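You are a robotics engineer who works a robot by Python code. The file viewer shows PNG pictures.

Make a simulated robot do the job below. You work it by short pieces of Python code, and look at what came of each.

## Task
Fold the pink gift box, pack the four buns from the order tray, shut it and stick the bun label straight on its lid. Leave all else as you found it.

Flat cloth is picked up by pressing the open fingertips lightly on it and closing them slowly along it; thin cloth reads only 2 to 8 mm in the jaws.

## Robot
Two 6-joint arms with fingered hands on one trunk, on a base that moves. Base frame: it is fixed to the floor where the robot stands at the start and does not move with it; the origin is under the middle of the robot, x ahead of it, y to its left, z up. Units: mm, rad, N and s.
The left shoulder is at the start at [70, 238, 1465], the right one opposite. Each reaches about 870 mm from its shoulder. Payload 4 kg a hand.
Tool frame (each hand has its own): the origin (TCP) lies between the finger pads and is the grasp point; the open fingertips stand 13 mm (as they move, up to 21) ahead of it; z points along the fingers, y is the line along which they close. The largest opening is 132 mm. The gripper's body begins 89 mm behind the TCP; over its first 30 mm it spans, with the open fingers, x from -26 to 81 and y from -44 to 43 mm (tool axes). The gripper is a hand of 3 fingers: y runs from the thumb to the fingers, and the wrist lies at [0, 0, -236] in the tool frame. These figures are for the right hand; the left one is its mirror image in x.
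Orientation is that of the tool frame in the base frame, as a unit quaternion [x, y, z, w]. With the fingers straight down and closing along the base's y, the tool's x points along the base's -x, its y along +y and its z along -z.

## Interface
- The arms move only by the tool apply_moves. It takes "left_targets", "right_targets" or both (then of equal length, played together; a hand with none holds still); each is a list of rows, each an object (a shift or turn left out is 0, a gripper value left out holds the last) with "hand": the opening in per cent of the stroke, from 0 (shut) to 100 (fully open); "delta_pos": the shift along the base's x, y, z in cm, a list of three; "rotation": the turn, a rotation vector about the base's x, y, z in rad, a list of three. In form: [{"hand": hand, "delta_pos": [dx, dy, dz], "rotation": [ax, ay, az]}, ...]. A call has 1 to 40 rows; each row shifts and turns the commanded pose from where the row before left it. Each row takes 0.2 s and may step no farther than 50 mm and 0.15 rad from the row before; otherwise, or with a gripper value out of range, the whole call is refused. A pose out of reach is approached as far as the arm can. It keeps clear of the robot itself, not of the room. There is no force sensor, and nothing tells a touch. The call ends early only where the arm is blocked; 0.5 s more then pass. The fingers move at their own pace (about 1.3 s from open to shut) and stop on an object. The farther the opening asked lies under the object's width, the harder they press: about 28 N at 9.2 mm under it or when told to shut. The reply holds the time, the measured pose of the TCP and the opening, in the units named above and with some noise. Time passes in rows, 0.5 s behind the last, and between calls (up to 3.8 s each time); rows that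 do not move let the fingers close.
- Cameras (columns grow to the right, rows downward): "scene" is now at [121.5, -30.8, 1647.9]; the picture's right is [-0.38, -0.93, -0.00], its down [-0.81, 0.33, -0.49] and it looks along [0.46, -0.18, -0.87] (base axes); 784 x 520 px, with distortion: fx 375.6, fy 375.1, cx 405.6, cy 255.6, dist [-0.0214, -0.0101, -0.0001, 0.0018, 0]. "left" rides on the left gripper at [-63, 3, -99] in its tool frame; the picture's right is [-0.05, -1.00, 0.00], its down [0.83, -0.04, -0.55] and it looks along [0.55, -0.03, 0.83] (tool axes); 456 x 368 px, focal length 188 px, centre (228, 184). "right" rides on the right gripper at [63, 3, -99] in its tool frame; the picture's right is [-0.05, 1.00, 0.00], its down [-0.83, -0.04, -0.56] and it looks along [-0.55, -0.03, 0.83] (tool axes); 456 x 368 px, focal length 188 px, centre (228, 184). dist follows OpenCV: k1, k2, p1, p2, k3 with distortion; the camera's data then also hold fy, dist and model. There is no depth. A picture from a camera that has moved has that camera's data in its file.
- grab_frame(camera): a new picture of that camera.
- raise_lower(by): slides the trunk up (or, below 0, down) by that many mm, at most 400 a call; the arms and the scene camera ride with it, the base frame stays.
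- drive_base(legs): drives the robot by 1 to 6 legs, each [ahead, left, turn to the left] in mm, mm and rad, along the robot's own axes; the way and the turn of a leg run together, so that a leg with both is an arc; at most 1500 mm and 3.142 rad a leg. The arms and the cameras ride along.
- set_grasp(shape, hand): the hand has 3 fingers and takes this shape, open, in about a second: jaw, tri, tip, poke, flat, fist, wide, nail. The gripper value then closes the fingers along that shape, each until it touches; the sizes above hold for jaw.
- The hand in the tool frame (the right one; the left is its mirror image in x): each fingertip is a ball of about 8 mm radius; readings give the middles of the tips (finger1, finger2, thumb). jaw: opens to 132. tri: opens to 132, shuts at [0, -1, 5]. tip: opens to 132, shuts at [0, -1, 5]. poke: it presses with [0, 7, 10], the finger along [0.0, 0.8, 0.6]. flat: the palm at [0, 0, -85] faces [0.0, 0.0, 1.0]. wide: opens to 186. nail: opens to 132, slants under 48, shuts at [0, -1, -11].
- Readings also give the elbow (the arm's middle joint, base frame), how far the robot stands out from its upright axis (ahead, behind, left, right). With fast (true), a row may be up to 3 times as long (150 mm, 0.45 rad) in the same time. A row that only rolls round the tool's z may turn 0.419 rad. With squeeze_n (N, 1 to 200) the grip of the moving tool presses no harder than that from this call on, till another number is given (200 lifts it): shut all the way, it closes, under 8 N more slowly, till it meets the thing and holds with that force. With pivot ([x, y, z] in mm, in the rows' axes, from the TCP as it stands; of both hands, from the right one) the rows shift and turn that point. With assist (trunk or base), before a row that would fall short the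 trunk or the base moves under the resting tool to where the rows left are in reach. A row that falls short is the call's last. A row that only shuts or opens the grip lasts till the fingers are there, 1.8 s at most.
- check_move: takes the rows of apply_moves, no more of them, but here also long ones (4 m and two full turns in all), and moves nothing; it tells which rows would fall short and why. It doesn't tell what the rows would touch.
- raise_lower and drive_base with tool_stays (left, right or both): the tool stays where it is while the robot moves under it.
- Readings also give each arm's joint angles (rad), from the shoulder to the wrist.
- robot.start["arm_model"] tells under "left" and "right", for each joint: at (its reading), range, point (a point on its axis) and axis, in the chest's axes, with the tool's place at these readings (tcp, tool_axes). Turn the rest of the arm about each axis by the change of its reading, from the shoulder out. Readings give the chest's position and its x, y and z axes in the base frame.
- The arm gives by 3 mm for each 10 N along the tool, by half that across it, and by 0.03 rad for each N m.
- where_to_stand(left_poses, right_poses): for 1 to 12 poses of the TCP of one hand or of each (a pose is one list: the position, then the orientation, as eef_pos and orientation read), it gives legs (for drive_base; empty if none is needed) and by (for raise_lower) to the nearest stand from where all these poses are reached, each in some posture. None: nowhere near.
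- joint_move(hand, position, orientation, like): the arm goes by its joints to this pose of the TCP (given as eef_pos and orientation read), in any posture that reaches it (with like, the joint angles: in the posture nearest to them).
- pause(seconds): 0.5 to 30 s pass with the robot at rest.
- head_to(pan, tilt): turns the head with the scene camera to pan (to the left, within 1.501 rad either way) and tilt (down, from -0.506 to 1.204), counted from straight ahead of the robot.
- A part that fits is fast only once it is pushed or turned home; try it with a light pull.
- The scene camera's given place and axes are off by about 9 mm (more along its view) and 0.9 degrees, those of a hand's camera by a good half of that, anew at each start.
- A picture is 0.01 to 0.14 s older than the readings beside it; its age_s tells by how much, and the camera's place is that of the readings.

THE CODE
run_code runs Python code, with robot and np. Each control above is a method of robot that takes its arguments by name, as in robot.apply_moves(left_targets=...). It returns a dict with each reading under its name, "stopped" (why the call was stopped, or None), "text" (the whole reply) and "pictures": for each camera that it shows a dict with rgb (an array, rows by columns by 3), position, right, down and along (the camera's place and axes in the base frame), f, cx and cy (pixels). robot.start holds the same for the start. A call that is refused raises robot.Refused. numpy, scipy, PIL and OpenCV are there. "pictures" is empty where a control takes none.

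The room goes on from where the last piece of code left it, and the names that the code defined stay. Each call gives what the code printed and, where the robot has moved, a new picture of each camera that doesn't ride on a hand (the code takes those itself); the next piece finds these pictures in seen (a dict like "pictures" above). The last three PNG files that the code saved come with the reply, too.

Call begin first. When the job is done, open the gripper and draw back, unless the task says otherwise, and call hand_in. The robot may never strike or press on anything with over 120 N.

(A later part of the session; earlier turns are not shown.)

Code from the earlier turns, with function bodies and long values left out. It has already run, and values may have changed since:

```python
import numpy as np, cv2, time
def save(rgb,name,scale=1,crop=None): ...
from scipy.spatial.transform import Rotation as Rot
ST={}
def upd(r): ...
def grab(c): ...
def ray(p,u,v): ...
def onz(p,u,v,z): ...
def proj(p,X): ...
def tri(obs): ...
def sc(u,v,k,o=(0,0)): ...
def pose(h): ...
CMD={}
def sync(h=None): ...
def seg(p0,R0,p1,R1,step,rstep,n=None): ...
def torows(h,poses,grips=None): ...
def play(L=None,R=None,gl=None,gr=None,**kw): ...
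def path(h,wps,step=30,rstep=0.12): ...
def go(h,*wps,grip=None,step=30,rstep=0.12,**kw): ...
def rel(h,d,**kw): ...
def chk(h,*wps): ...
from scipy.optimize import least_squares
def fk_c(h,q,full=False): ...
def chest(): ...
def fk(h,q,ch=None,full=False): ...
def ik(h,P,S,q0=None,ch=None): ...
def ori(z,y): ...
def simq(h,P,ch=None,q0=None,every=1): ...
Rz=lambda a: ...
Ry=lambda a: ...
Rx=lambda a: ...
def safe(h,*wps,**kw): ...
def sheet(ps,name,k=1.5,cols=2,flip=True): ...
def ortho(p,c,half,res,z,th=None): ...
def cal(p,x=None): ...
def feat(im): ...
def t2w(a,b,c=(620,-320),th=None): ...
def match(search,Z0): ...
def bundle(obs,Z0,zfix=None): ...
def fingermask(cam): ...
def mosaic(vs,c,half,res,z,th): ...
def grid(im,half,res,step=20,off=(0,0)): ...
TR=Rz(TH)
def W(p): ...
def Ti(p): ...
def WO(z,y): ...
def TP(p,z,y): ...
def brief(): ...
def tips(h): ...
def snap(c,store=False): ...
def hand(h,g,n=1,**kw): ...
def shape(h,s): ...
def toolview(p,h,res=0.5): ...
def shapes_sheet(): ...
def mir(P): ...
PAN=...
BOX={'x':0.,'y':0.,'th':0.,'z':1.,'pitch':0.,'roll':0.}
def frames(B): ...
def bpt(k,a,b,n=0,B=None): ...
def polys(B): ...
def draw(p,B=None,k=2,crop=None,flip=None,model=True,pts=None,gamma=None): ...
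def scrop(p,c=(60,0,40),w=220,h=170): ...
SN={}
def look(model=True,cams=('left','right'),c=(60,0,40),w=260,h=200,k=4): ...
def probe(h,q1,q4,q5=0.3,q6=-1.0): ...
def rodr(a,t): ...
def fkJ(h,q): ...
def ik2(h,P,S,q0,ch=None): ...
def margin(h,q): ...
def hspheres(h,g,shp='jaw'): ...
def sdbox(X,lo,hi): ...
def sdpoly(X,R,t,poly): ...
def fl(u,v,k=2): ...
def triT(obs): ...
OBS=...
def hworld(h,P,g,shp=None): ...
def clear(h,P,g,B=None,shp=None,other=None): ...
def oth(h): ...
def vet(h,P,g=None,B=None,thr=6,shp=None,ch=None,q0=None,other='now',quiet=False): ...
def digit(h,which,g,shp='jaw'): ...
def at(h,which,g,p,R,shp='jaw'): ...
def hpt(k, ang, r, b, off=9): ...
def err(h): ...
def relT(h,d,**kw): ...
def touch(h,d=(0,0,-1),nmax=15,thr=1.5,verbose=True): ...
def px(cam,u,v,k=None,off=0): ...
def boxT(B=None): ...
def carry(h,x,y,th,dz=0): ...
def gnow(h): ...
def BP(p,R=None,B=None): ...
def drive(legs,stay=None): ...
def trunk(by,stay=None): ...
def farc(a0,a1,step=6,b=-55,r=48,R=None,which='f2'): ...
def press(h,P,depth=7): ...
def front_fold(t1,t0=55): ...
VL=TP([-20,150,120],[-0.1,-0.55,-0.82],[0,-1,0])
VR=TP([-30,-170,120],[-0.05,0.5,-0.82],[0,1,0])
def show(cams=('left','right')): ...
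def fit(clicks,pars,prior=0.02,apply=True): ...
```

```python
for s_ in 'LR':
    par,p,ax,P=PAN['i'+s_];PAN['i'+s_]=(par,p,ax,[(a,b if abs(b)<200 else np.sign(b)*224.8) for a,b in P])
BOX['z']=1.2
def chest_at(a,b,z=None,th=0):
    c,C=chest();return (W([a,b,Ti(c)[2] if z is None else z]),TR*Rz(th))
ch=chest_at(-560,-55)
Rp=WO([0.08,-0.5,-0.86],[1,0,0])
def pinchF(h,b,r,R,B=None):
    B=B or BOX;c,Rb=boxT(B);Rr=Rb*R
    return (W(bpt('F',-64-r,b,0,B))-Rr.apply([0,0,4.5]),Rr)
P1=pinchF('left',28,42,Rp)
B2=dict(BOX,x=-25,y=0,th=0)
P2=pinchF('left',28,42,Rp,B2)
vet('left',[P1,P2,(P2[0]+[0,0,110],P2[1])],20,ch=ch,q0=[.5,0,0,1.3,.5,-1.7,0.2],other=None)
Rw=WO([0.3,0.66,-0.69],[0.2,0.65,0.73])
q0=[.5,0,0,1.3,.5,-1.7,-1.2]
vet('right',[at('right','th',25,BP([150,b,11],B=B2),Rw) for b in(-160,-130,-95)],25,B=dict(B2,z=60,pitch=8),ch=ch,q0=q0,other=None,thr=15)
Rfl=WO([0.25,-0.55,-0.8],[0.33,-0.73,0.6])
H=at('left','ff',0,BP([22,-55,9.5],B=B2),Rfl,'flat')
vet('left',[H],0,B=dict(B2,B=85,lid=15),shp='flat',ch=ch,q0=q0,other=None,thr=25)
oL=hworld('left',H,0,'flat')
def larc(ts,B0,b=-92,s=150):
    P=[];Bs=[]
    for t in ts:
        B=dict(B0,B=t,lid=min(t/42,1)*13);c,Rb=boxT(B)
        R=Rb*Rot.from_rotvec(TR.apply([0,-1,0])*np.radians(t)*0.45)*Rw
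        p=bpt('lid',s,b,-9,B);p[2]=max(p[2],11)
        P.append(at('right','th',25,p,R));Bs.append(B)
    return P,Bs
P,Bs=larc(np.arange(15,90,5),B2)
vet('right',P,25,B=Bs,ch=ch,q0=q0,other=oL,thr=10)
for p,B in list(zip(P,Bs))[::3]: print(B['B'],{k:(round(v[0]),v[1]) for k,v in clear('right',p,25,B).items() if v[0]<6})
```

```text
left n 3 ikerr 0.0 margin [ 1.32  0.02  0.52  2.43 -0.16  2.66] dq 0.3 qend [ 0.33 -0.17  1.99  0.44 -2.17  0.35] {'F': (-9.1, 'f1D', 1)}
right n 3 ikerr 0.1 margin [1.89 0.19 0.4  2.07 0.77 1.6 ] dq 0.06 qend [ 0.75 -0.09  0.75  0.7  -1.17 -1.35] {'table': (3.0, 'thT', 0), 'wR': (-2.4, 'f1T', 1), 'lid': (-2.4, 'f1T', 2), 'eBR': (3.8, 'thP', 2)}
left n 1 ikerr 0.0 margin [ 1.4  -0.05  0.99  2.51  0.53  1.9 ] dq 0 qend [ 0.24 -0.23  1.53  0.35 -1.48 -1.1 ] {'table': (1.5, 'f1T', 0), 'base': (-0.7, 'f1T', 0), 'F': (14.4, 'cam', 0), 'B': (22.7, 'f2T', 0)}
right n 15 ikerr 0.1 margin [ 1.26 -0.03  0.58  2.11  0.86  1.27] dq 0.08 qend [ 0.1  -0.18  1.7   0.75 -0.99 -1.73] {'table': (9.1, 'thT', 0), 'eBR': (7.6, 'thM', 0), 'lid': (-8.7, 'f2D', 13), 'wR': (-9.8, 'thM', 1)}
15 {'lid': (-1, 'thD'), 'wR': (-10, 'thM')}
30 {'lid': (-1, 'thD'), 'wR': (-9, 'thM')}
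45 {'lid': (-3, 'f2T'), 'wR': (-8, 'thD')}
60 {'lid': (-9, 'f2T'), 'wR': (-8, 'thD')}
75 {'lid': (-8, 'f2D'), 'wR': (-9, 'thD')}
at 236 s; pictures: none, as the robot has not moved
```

```python
def alld(h,P,g,B,shp,other=None,skip=()):
    X,r,N=hworld(h,P,g,shp);D=[];K=[]
    for k,(lo,hi) in OBS.items(): D.append(sdbox(X,lo,hi)-r);K.append(k)
    D.append(sdpoly(X,CARDR,np.array([135,0,115.]),[(0,232),(300,232),(300,660),(0,660)])-r-3);K.append('card')
    F=B if 'base' in B else frames(B)
    for k in PAN:
        if k not in skip: D.append(sdpoly(X,*F[k],PAN[k][3])-r);K.append(k)
    if other is not None:
        Y,r2,_=other;D.append((np.linalg.norm(X[:,None]-Y[None],axis=2)-r2[None]).min(1)-r);K.append('other')
    return np.array(D),K,X
CARDR=Ry(-np.radians(59.5)).as_matrix()
def opt(h,which,g,shp,pts,Bs,R0,ch=None,q0=None,other=None,reg=4,want=12,cone=0.22,skip=(),extra=None,jm=0.12):
    # one orientation for all the points pts (T frame) with box states Bs
    q0=np.array(ST[h+'_joint angles'] if q0 is None else q0,float);Fs=[frames(B) for B in Bs]
    S,N=hspheres(h,g,shp);c=digit(h,which,g,shp)
    dist=np.linalg.norm(S[:,:3]-c,axis=1) if which not in('ff','tcp') else np.min([np.linalg.norm(S[:,:3]-S[N.index(k),:3],axis=1) for k in(('f1T','f2T') if which=='ff' else('f1T','f2T','thT'))],0)
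    wn=np.minimum(want,cone*dist)-0.7
    q0=ik2(h,*at(h,which,g,pts[0],R0,shp),q0,ch)[0]
    def f(x):
        R=Rot.from_rotvec(x)*R0;r=[x*reg]
        for p,F in zip(pts,Fs):
            P=at(h,which,g,p,R,shp);q,e,jp=ik2(h,*P,q0,ch)
            r.append(np.maximum(0,jm-margin(h,q))*150);r.append([e*.5])
            D,K,X=alld(h,P,g,F,shp,other,skip)
            Wn=np.array([wn if(k in PAN or k=='table') else wn*0+want+3 for k in K])
            r.append(np.maximum(0,Wn-D).max(0))
        if extra: r.append(extra(TR.inv()*R))
        return np.concatenate(r)
    s=least_squares(f,np.zeros(3)+1e-3,diff_step=None,x_scale=0.2,max_nfev=40,jac=lambda x:np.array([(f(x+d)-f(x-d))/0.02 for d in np.eye(3)*0.01]).T)
    R=Rot.from_rotvec(s.x)*R0;R2=TR.inv()*R
    return R,round(float(np.sqrt(2*s.cost)),1)
def zy(R): R2=TR.inv()*R;return 'z',R2.apply([0,0,1]).round(2),'y',R2.apply([0,1,0]).round(2)
t0=time.time()
ch=chest_at(-560,-70)
R=Rw;KEY=[]
for t,s_,b_ in[(5,150,-100),(20,150,-100),(40,150,-100),(60,150,-100),(85,150,-100)]:
    B=dict(B2,B=t,lid=min(t/42,1)*13,wR=min(t/42,1)*15)
    p=bpt('wR',s_,b_,-9,B);p[2]=max(p[2],11)
    R,c=opt('right','th',35,'jaw',[p],[B],R,ch=ch,q0=q0,other=oL,skip=() if t>30 else ('wR',))
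    KEY.append((t,R));print(t,p.round(),zy(R),c);vet('right',[at('right','th',35,p,R)],35,B=B,ch=ch,q0=q0,other=oL,thr=5)
print(time.time()-t0)
H=at('left','ff',0,BP([22,-55,9.5],B=B2),Rfl,'flat')
vet('left',[H],0,B=dict(B2,B=85,lid=15),shp='flat',ch=ch,q0=q0,other=None,thr=25)
for tilt,pit in[(35,10),(45,15),(50,25)]:
    Rp=TR*Rx(-np.radians(tilt))*ori([0,0,-1],[1,0,0])*Rx(-np.radians(pit))
    P1=pinchF('left',35,42,Rp);P2=pinchF('left',35,42,Rp,B2);print(zy(Rp))
    vet('left',[P1,P2,(P2[0]+[0,0,100],P2[1])],20,ch=ch,q0=[.5,0,0,1.3,.5,-1.7,0.2],other=None)
    print({k:v for k,v in clear('left',P1,4).items() if v[0]<10})
```

```text
5 [ 126. -100.   11.] ('z', array([ 0.3 ,  0.66, -0.69]), 'y', array([0.2 , 0.66, 0.72])) 0.4
right n 1 ikerr 0.2 margin [1.91 0.17 0.39 2.19 0.84 1.67] dq 0 qend [ 0.76 -0.12  0.74  0.68 -1.16 -1.33] {'table': (3.0, 'thT', 0), 'lid': (-1.1, 'thT', 0), 'wR': (-7.8, 'thT', 0)}
20 [ 122. -101.   26.] ('z', array([ 0.3 ,  0.66, -0.69]), 'y', array([0.2 , 0.66, 0.72])) 0.0
right n 1 ikerr 0.0 margin [1.89 0.16 0.49 2.21 0.79 1.72] dq 0 qend [ 0.74 -0.12  0.84  0.65 -1.22 -1.29] {'lid': (2.7, 'thT', 0), 'wR': (-9.2, 'thM', 0)}
40 [ 106. -102.   56.] ('z', array([ 0.13,  0.92, -0.38]), 'y', array([-0.05,  0.38,  0.92])) 2.3
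right n 1 ikerr 0.0 margin [2.03 0.33 0.11 1.64 0.64 1.16] dq 0 qend [ 0.88  0.01  0.46  1.23 -1.36 -1.84] {'lid': (2.7, 'thT', 0), 'wR': (0.0, 'thT', 0)}
60 [  83. -102.   76.] ('z', array([ 0.09,  0.95, -0.31]), 'y', array([-0.34,  0.33,  0.88])) 1.2
right n 1 ikerr 0.0 margin [1.87 0.3  0.42 1.59 0.53 1.  ] dq 0 qend [ 0.71  0.02  0.77  1.28 -1.47 -2.  ] {'lid': (2.7, 'thT', 0), 'wR': (0.0, 'thT', 0)}
85 [  47. -102.   88.] ('z', array([ 0.22,  0.97, -0.07]), 'y', array([-0.24,  0.12,  0.96])) 32.4
right n 1 ikerr 0.0 margin [1.6  0.25 0.71 1.3  0.64 1.12] dq 0 qend [ 0.45  0.05  1.06  1.56 -1.37 -1.88] {'lid': (2.2, 'f1T', 0), 'wR': (0.0, 'thT', 0)}
1.5975029468536377
left n 1 ikerr 0.0 margin [ 1.39 -0.01  0.98  2.47  0.51  1.9 ] dq 0 qend [ 0.24 -0.19  1.54  0.39 -1.49 -1.1 ] {'table': (1.5, 'f1T', 0), 'base': (-0.7, 'f1T', 0), 'F': (14.4, 'cam', 0), 'B': (22.7, 'f2T', 0)}
('z', array([ 0.17, -0.56, -0.81]), 'y', array([0.98, 0.1 , 0.14]))
left n 3 ikerr 0.0 margin [1.24 0.14 0.45 2.2  0.02 2.57] dq 0.25 qend [ 0.23  0.    2.06  0.67 -1.99  0.43] {'F': (-8.6, 'f2D', 1)}
{'F': (-3.20227589790265, 'thT')}
('z', array([ 0.26, -0.68, -0.68]), 'y', array([0.97, 0.18, 0.18]))
left n 3 ikerr 0.1 margin [1.15 0.25 0.42 1.95 0.29 2.51] dq 0.25 qend [ 0.12  0.15  2.09  0.91 -1.72  0.49] {'F': (-9.1, 'f2D', 1)}
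{'F': (-3.0671963561013955, 'thT')}
('z', array([ 0.42, -0.69, -0.58]), 'y', array([0.91, 0.32, 0.27]))
left n 3 ikerr 0.0 margin [1.01 0.26 0.33 1.94 0.56 2.5 ] dq 0.27 qend [-0.04  0.2   2.18  0.92 -1.45  0.5 ] {'F': (-9.2, 'f2M', 1), 'eFL': (4.2, 'f2M', 1)}
{'F': (-2.9906253451672073, 'f2T')}
at 236 s; pictures: none, as the robot has not moved
```

```python
from scipy.spatial.transform import Slerp
def lidstate(t,B0): return dict(B0,B=t,lid=min(t/42,1)*13,wR=min(t/42,1)*12)
def lidpt(t,B0):
    p=bpt('wR',150,-100,-9,lidstate(t,B0));p[2]=max(p[2],11);return p
KEY=[(0,Rw),(15,Rw)]
for t in(35,60,85):
    B=lidstate(t,B2);seed=Rot.from_rotvec(TR.apply([0,-1,0])*np.radians(t)*0.8)*WO([0.05,0.9,-0.42],[0,0.42,0.9])
    R,c=opt('right','th',35,'jaw',[lidpt(t,B2)],[B],seed,ch=ch,q0=q0,other=oL,jm=0.2)
    KEY.append((t,R));print(t,zy(R),c)
SL=Slerp([k[0] for k in KEY],Rot.concatenate([k[1] for k in KEY]))
ts=np.arange(10,86,5)
P=[at('right','th',35,lidpt(t,B2),SL(t)) for t in ts]
vet('right',P,35,B=[lidstate(t,B2) for t in ts],ch=ch,q0=q0,other=oL,thr=12)
if drive([[34,-36,0]]):
    Rp=TR*Rx(-np.radians(40))*ori([0,0,-1],[1,0,0])*Rx(-np.radians(10))
    P1=pinchF('left',35,42,Rp)
    wps=[TP([-30,120,125],[0.1,-0.6,-0.8],[0.75,-0.5,0.4]),(P1[0]+TR.apply([0,20,45]),P1[1]),P1]
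    vet('left',path('left',wps,step=15),[100,80,60,45,35]+[30]*30,thr=10);print(chk('left',*wps)[:200])
```

```text
35 ('z', array([ 0.19,  0.94, -0.28]), 'y', array([-0.46,  0.34,  0.82])) 0.4
60 ('z', array([ 0.3 ,  0.93, -0.22]), 'y', array([-0.7 ,  0.37,  0.61])) 0.2
85 ('z', array([ 0.29,  0.95, -0.09]), 'y', array([-0.88,  0.3 ,  0.36])) 0.5
right n 16 ikerr 0.2 margin [1.47 0.17 0.2  1.34 0.68 0.21] dq 0.29 qend [ 0.32  0.03  1.21  1.53 -1.29 -2.79] {'table': (3.0, 'thT', 0), 'lid': (1.5, 'thT', 0), 'wR': (-9.1, 'thD', 0)}
chest [-559.  -67.  455.] [-43.3, -330.6, -0.086]
left n 18 ikerr 0.0 margin [1.29 0.18 0.63 1.91 0.02 1.8 ] dq 0.14 qend [ 0.14  0.    1.8   0.67 -1.63  0.29] {}
every row is in reach
left fingertips at the last pose, as now bent (base frame): [[534.0, -285.0, 911.0], [534.0, -267.0, 895.0], [387.0, -291.0, 884.0]]
at 239 s; pictures: scene
```

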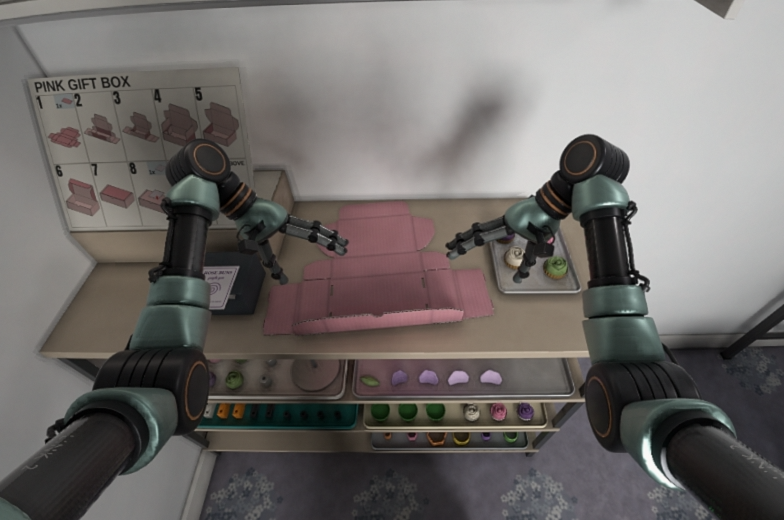

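```python
safe('right',TP([20,-200,150],[0.2,0.62,-0.75],[0.1,0.75,0.65]),grip=35)
if safe('left',*wps[:2],grip=25):
    hand('left',25);go('left',P1,step=12);hand('left',0,squeeze_n=20);hand('left',0,2)
brief();print(tips('left').round(1));look(c=(0,0,20))
```

```text
l [-60.6  31.5  46.9] z [ 0.22 -0.62 -0.76] y [0.97 0.19 0.13] w 0.0 err [0.5 0.  0.5] 0.006 j [ 0.13  0.01  1.81  0.68 -1.63  0.3 ]
r [  19.1 -199.3  151.3] z [ 0.2   0.63 -0.75] y [0.1  0.75 0.65] w 46.1 err [-0.9  0.7  1.3] 0.003 j [ 0.49  0.14  1.64  0.84 -1.79 -1.11]
[[-52.7  21.7  52.5]
 [-52.2  39.2  36.5]
 [-66.8  28.8  43.7]]
at 248 s; pictures: scene, s.png, h.png
```

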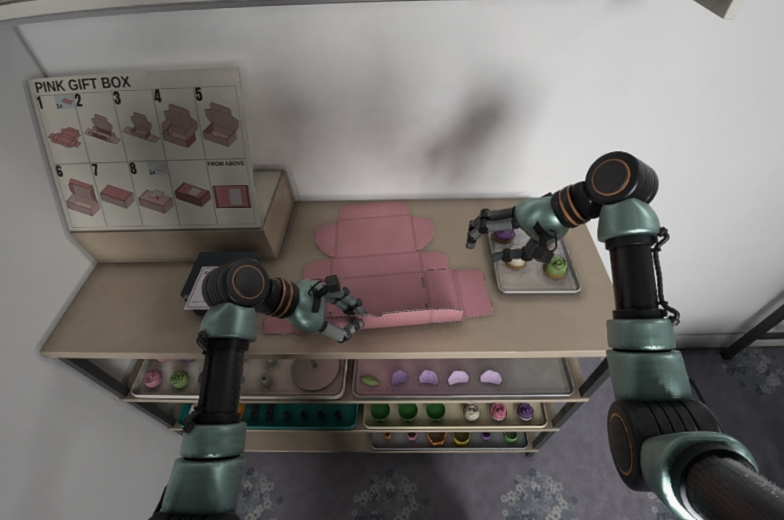

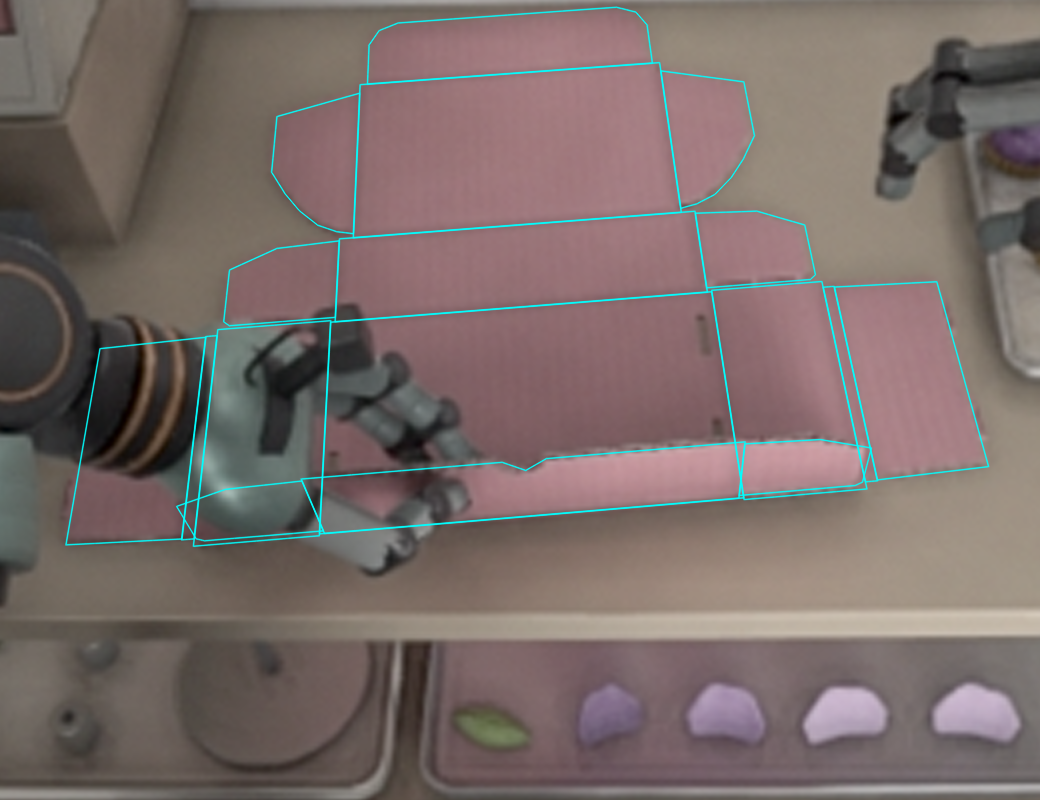

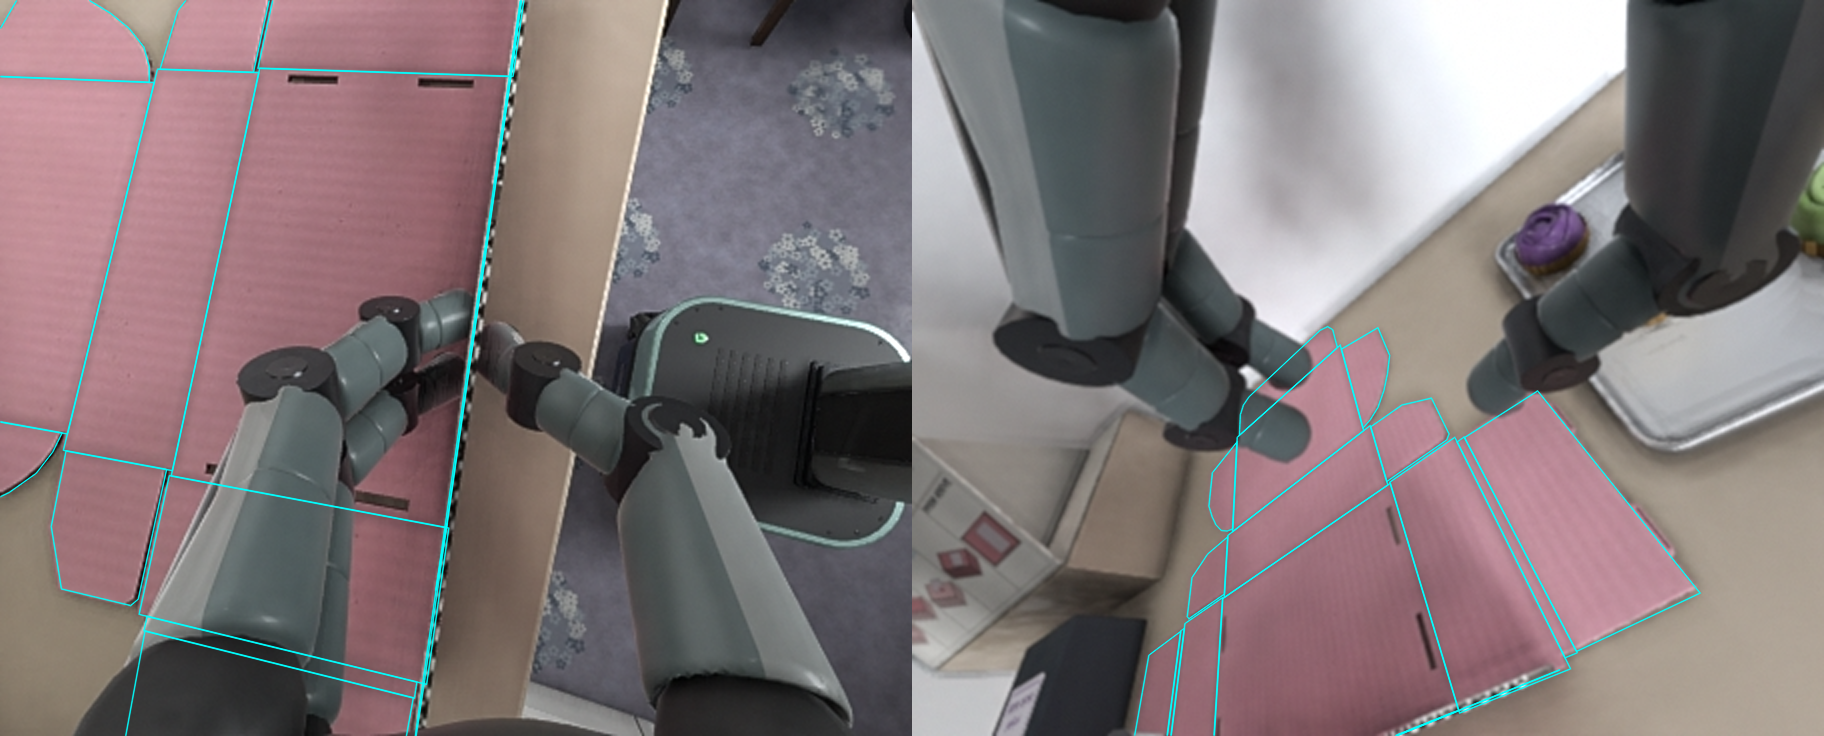

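```python
go('left',carry('left',-25,0,0,3),step=8,rstep=0.025);BOX.update(x=-25,y=0,th=0)
PH=CMD['left']
look(c=(0,0,20),cams=());a=draw(SN['scene'],k=3,crop=SN['crop'])
relT('left',[0,0,57],step=10)
brief();look(c=(0,0,20),model=False);save(a,'a.png')
```

```text
l [-93.5  39.1 107.7] z [ 0.17 -0.63 -0.75] y [0.98 0.11 0.13] w 0.0 err [0.  1.3 1.3] 0.002 j [ 0.14  0.07  2.    0.79 -1.82  0.39]
r [  19.1 -199.2  151.3] z [ 0.2   0.63 -0.75] y [0.1  0.75 0.65] w 46.1 err [-0.9  0.8  1.3] 0.003 j [ 0.49  0.14  1.64  0.84 -1.78 -1.11]
at 251 s; pictures: scene, s.png, h.png, a.png
```

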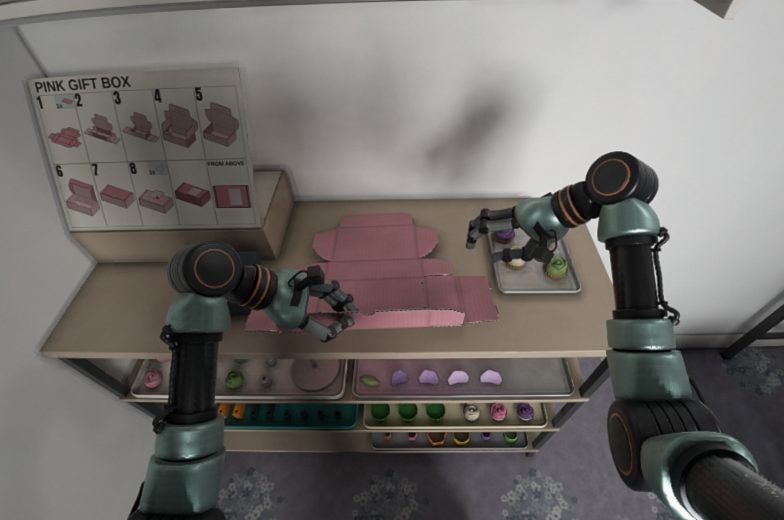

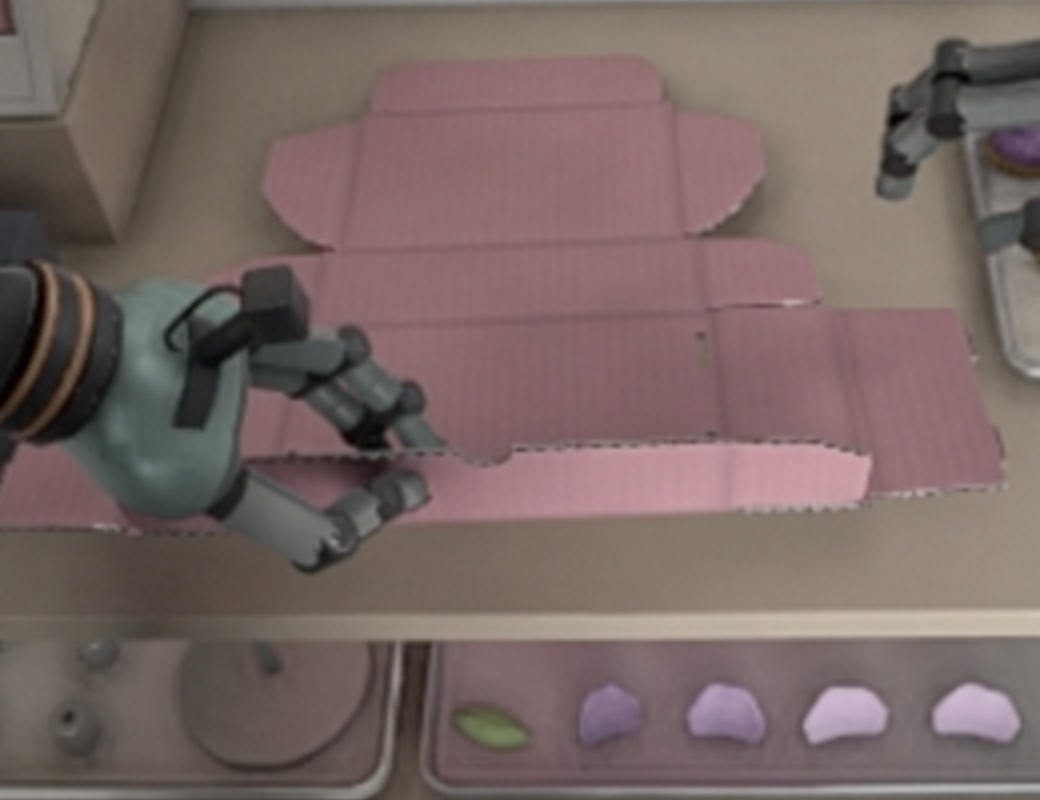

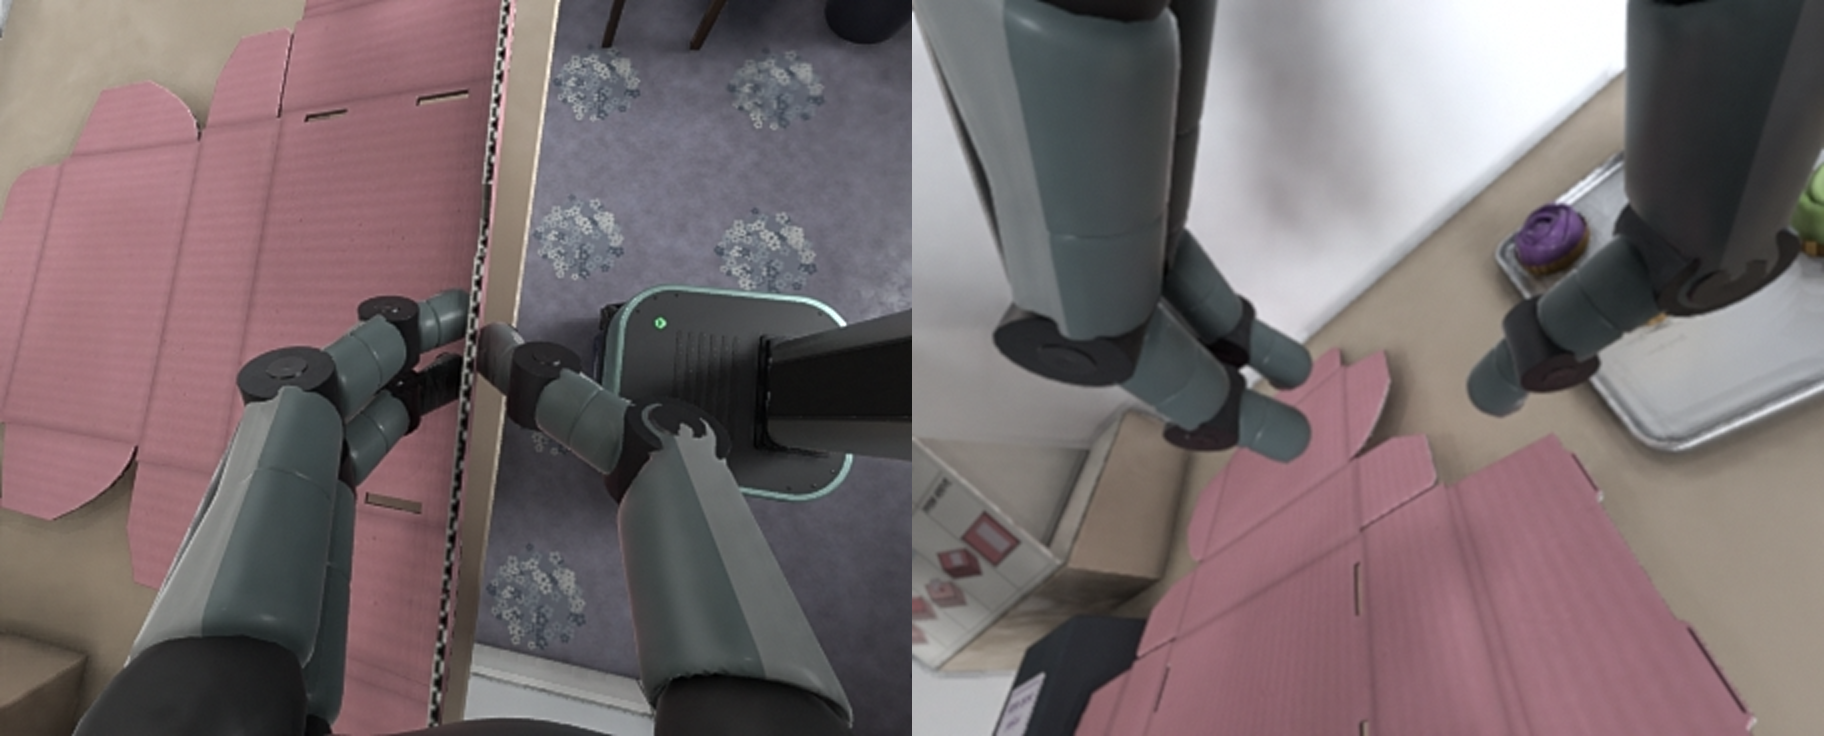

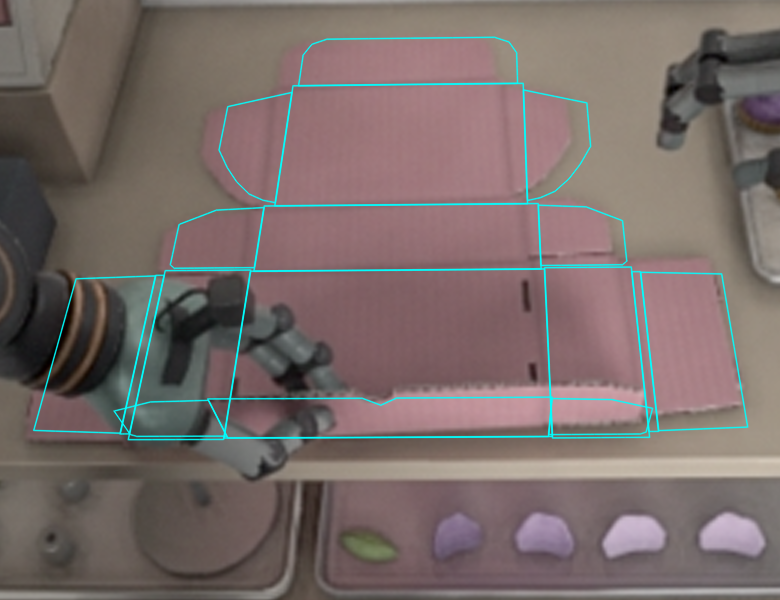

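```python
BOX.update(z=50,pitch=10)
fit([('left','base',33.5,-96.8,326,116),('left','base',-33.5,-96.8,443,98),('left','base',-33.5,96.8,393,503),('left','wR',224,-142,104,89),('left','wR',178,-142,153,81),('left','lid',124,-92.5,199,130),('left','wL',178,142,55,520),('left','lid',124,92.5,136,446),('left','eBR',106,-160.3,241,39),
('right','base',33.5,-96.8,1358,588),('right','iR',58.5,-224.8,1555,435),('right','wR',224,-142,1385,350),('right','lid',124,-92.5,1354,458),('right','eBR',106,-160.3,1427,436),
('scene','wR',224,-142,758,124),('scene','wL',224,142,272,141),('scene','iR',-58.5,-224.8,1004,486),('scene','iR',58.5,-224.8,958,310),('scene','F',-113,0,485,463),('scene','tuck',301,-70,645,56),('scene','lid',246.5,-92.5,668,101)],['x','y','z','th','pitch','roll','B','lid','tuck','F'])
for n,a,b in[('wR',150,-126),('wR',150,-100),('wR',178,-142),('eBR',106,-160),('tuck',301,0),('base',-64,0)]: print(n,a,b,bpt(n,a,b).round())
show()
```

```text
{'x': -26.2, 'y': 4.3, 'z': 51.4, 'th': 2.2, 'pitch': 11.0, 'roll': 0.2, 'B': 1.8, 'lid': -0.5, 'tuck': -0.3, 'F': 75.2} res [0.7 0.2 1.5 0.6 0.7 5.4 0.4 0.9 1.1 0.4 0.9 1.3 2.9 2.6 0.9 1.  1.9 0.4 1.6 2.7 1.9]
wR 150 -126 [ 126. -116.   25.]
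wR 150 -100 [125. -90.  25.]
wR 178 -142 [ 154. -131.   20.]
eBR 106 -160 [  84. -152.   32.]
tuck 301 0 [270.  15.  -1.]
base -64 0 [-89.   2.  64.]
at 251 s; pictures: h.png
```

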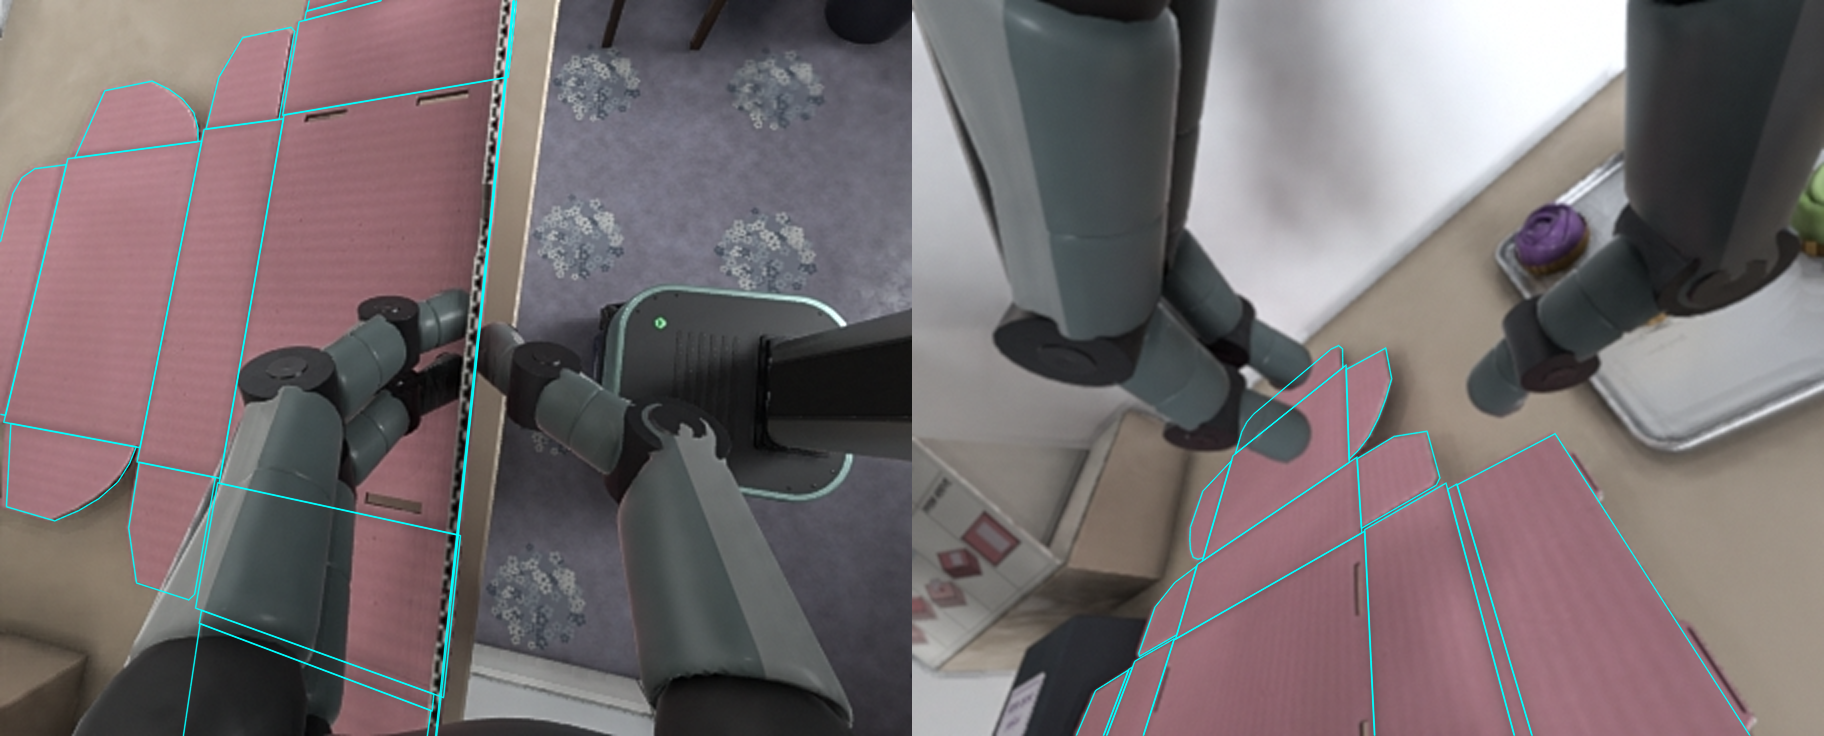

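```python
p,R=CMD['left'];go('left',(p+[0,0,25],Rot.from_rotvec(TR.apply([0,1,0])*np.radians(8))*R),step=8,rstep=0.04)
BOX.update(z=BOX['z']+21,pitch=15,F=80);print(bpt('wR',150,-126).round(),bpt('tuck',301,0).round())
wps=[at('right','th',35,[118,-190,60],Rw),at('right','th',35,[122,-160,13],Rw),at('right','th',35,[124,-94,12],Rw)]
vet('right',path('right',wps,step=10),35,thr=8)
if safe('right',*wps[:2],step=20):
    look(c=(0,0,20),cams=('right',))
```

```text
[ 124. -116.   35.] [266.  15.  -0.]
right n 26 ikerr 0.2 margin [1.66 0.17 0.44 2.03 0.25 1.65] dq 0.06 qend [ 0.74 -0.12  0.79  0.66 -1.18 -1.31] {'table': (4.0, 'thT', 25), 'eBR': (4.5, 'thP', 25), 'wR': (6.4, 'thM', 25)}
at 255 s; pictures: scene, s.png, h.png
```

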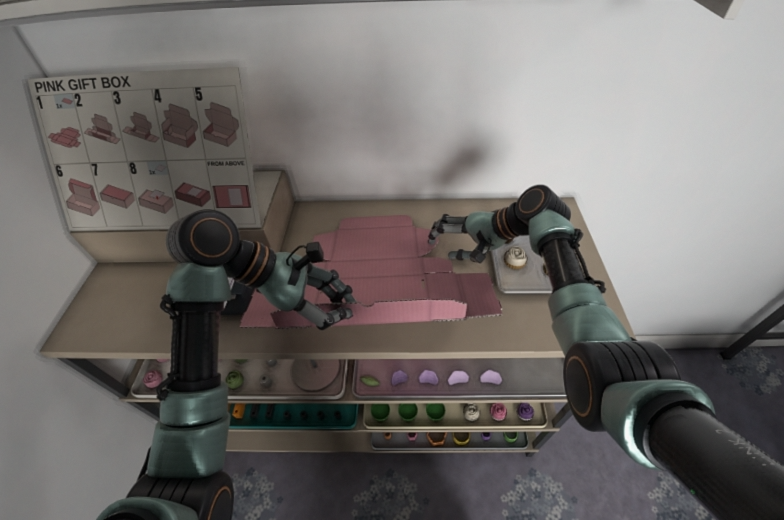

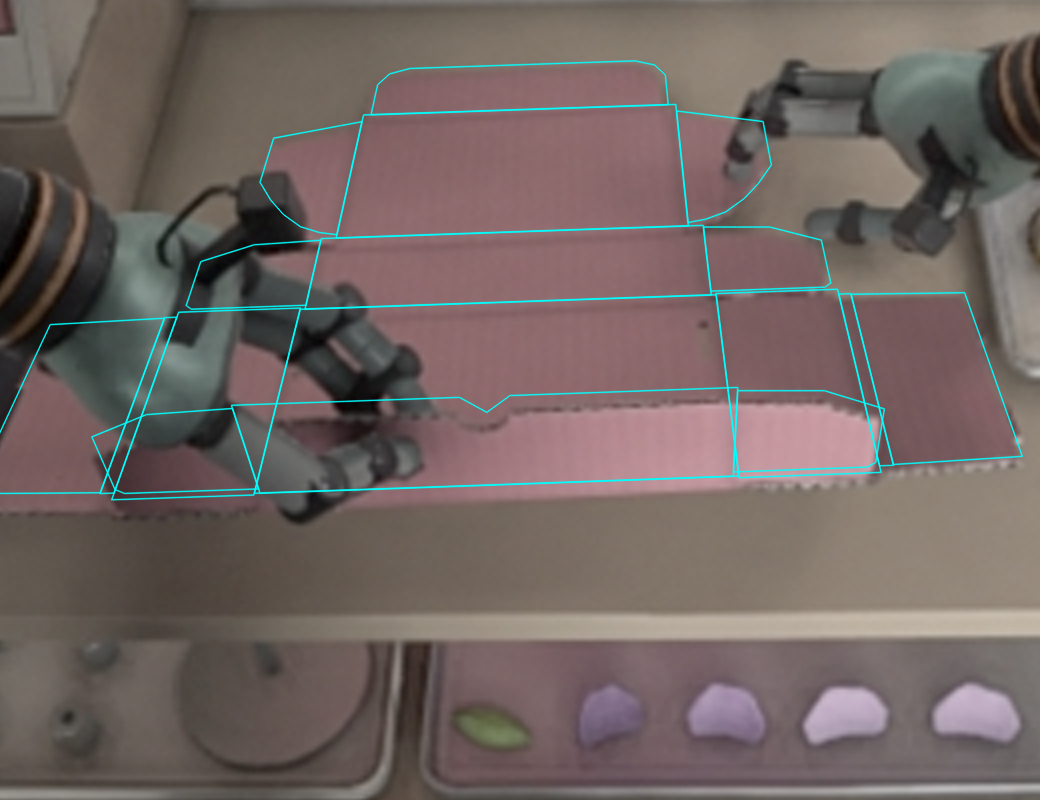

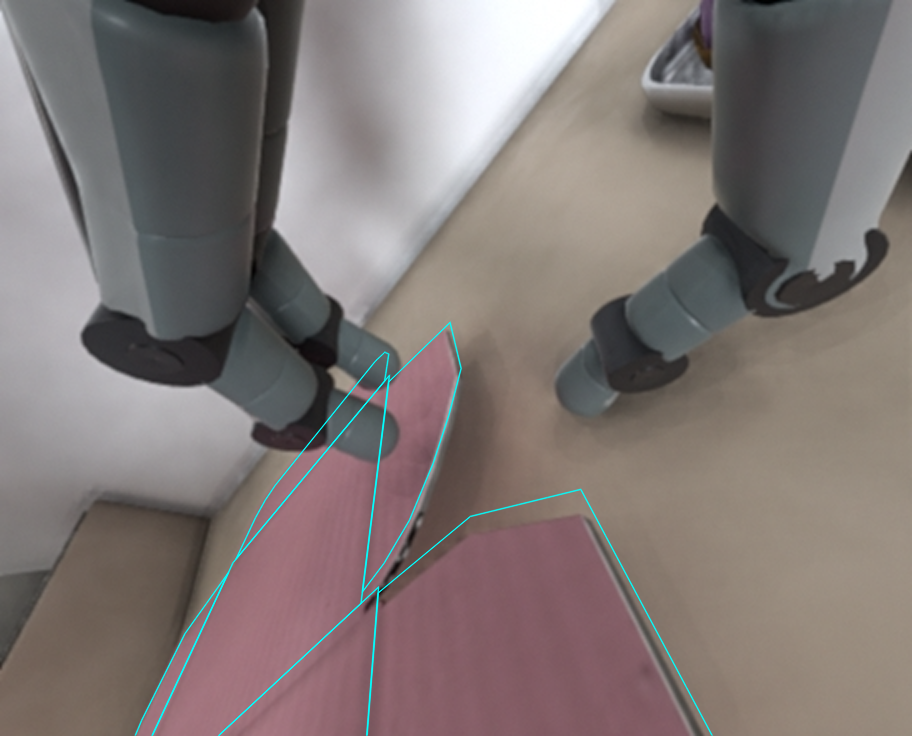

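```python
go('right',at('right','th',35,[128,-92,12],Rw),step=12)
go('left',(PH[0]+[0,0,25],PH[1]),(PH[0]+[0,0,-2],PH[1]),step=10,rstep=0.05)
hand('left',25);hand('left',25)
BOX.update(z=8,pitch=-6,roll=0,F=85,B=0,lid=0,tuck=0)
relT('left',[-8,30,40]);brief();look(c=(0,0,20),model=False)
```

```text
l [-99.7  67.9  87.1] z [ 0.17 -0.63 -0.76] y [0.99 0.11 0.13] w 32.6 err [ 1.8  0.  -0.3] 0.005 j [ 0.09  0.2   1.98  0.9  -1.73  0.37]
r [133.4 -72.8  37.2] z [ 0.3   0.66 -0.69] y [0.2  0.66 0.72] w 46.5 err [ 0.1  1.  -0.3] 0.003 j [ 0.76 -0.13  0.77  0.65 -1.17 -1.31]
at 262 s; pictures: scene, s.png, h.png
```

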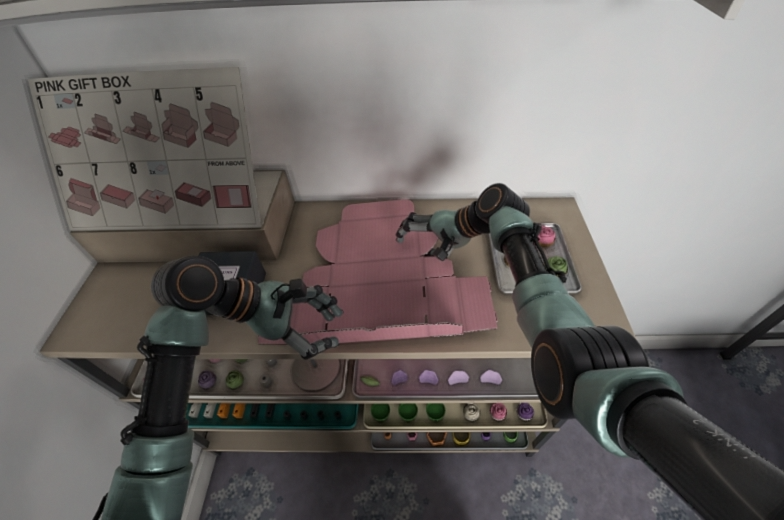

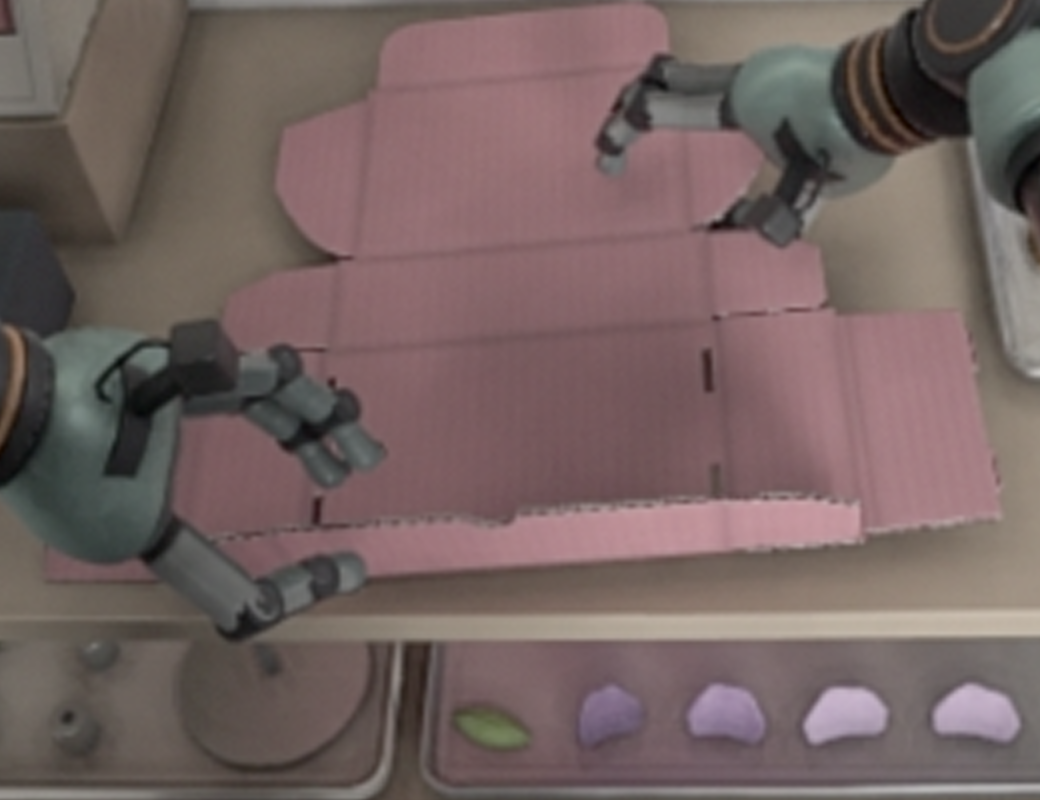

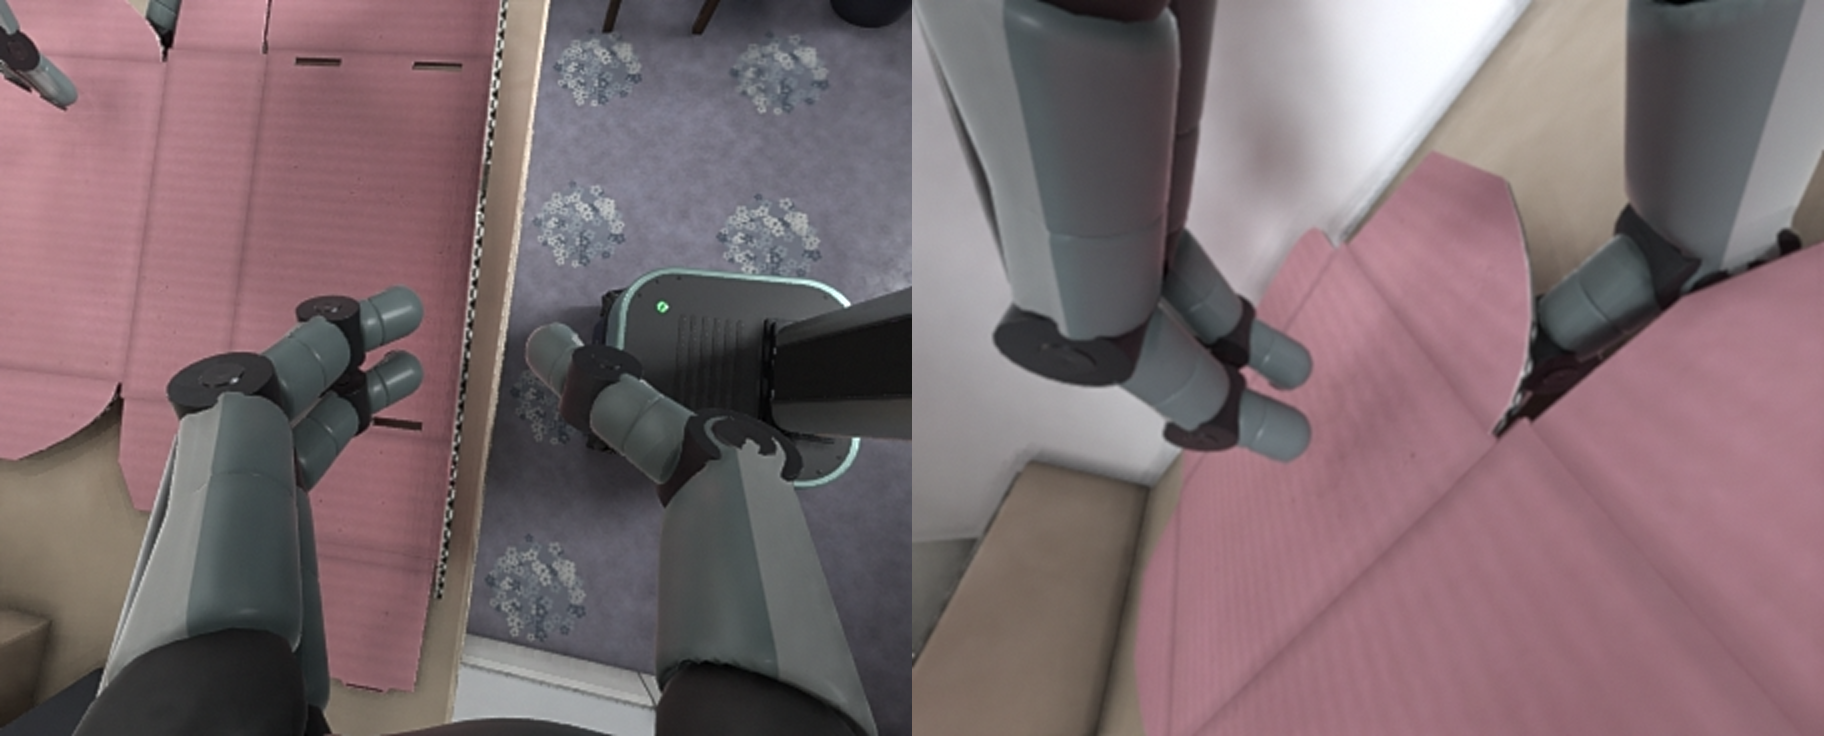

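```python
fit([('left','base',33.5,-96.8,318,62),('left','base',-33.5,-96.8,438,66),('left','lid',124,-92.5,164,60),('left','lid',124,92.5,120,383),('left','iL',-58.5,224.8,415,690),('right','wR',224,-142,1435,152),('right','wR',178,-142,1508,181),('right','lid',125,-92.5,1496,437),
('scene','wL',224,142,285,129),('scene','iR',-58.5,-224.8,1000,517),('scene','iR',58.5,-224.8,963,311),('scene','F',-113,0,492,524),('scene','base',33.5,-96.8,708,371),('scene','iL',-58.5,224.8,46,581),('scene','lid',246.5,92.5,372,92)],['x','y','z','th','pitch','roll','B','lid','wR','F'])
B2=dict(BOX,z=1.2,pitch=0,roll=0,B=0,lid=0,wR=0)
oR=hworld('right',CMD['right'],35)
def flatori(yaw,tilt,h='left'):
    # flat hand, pads down, pointing along heading yaw (deg in T), tilt from vertical
    t=np.radians(tilt);d=np.array([np.cos(np.radians(yaw)),np.sin(np.radians(yaw)),0])
    return WO(d*np.sin(t)+[0,0,-np.cos(t)],d*np.cos(t)+[0,0,np.sin(t)])
Rfl=flatori(-68,40)
H=at('left','ff',0,BP([25,-55,9.5],B=B2),Rfl,'flat')
wps=[TP([-50,90,150],[0.2,-0.6,-0.77],[0.8,-0.35,0.5]),(H[0]+TR.apply([-10,45,95]),Rfl),(H[0]+[0,0,25],Rfl)]
vet('left',path('left',wps[:1]),25,thr=15);vet('left',path('left',wps)[3:],0,shp='flat',thr=15)
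vet('left',[H],0,B=dict(B2,B=85,lid=13),shp='flat',thr=25)
print(chk('left',*wps,H)[:200]);show()
```

```text
{'x': -22.1, 'y': 2.2, 'z': 17.6, 'th': 1.6, 'pitch': -0.8, 'roll': -4.3, 'B': 2.6, 'lid': -1.2, 'wR': 3.4, 'F': 82.2} res [0.1 0.8 0.9 0.8 1.  0.4 0.6 3.5 0.5 0.9 0.5 1.  0.7 0.4 0.3]
left n 6 ikerr 0.0 margin [1.28 0.37 0.55 1.95 0.17 2.72] dq 0.09 qend [ 0.32  0.23  1.9   0.92 -1.84 -0.17] {}
left n 12 ikerr 0.0 margin [1.4  0.01 0.58 1.95 0.17 1.89] dq 0.14 qend [ 0.28 -0.17  1.55  0.47 -1.54 -1.11] {'base': (3.2, 'f1T', 11)}
left n 1 ikerr 0.1 margin [1.43 0.02 1.03 2.38 0.54 1.85] dq 0 qend [ 0.27 -0.16  1.48  0.48 -1.47 -1.15] {'table': (1.5, 'f1T', 0), 'base': (-0.7, 'f1T', 0), 'F': (8.4, 'cam', 0), 'B': (19.4, 'f2T', 0)}
every row is in reach
left fingertips at the last pose, as now bent (base frame): [[505.0, -366.0, 868.0], [528.0, -359.0, 868.0], [505.0, -325.0, 837.0]]
at 262 s; pictures: scene, h.png
```

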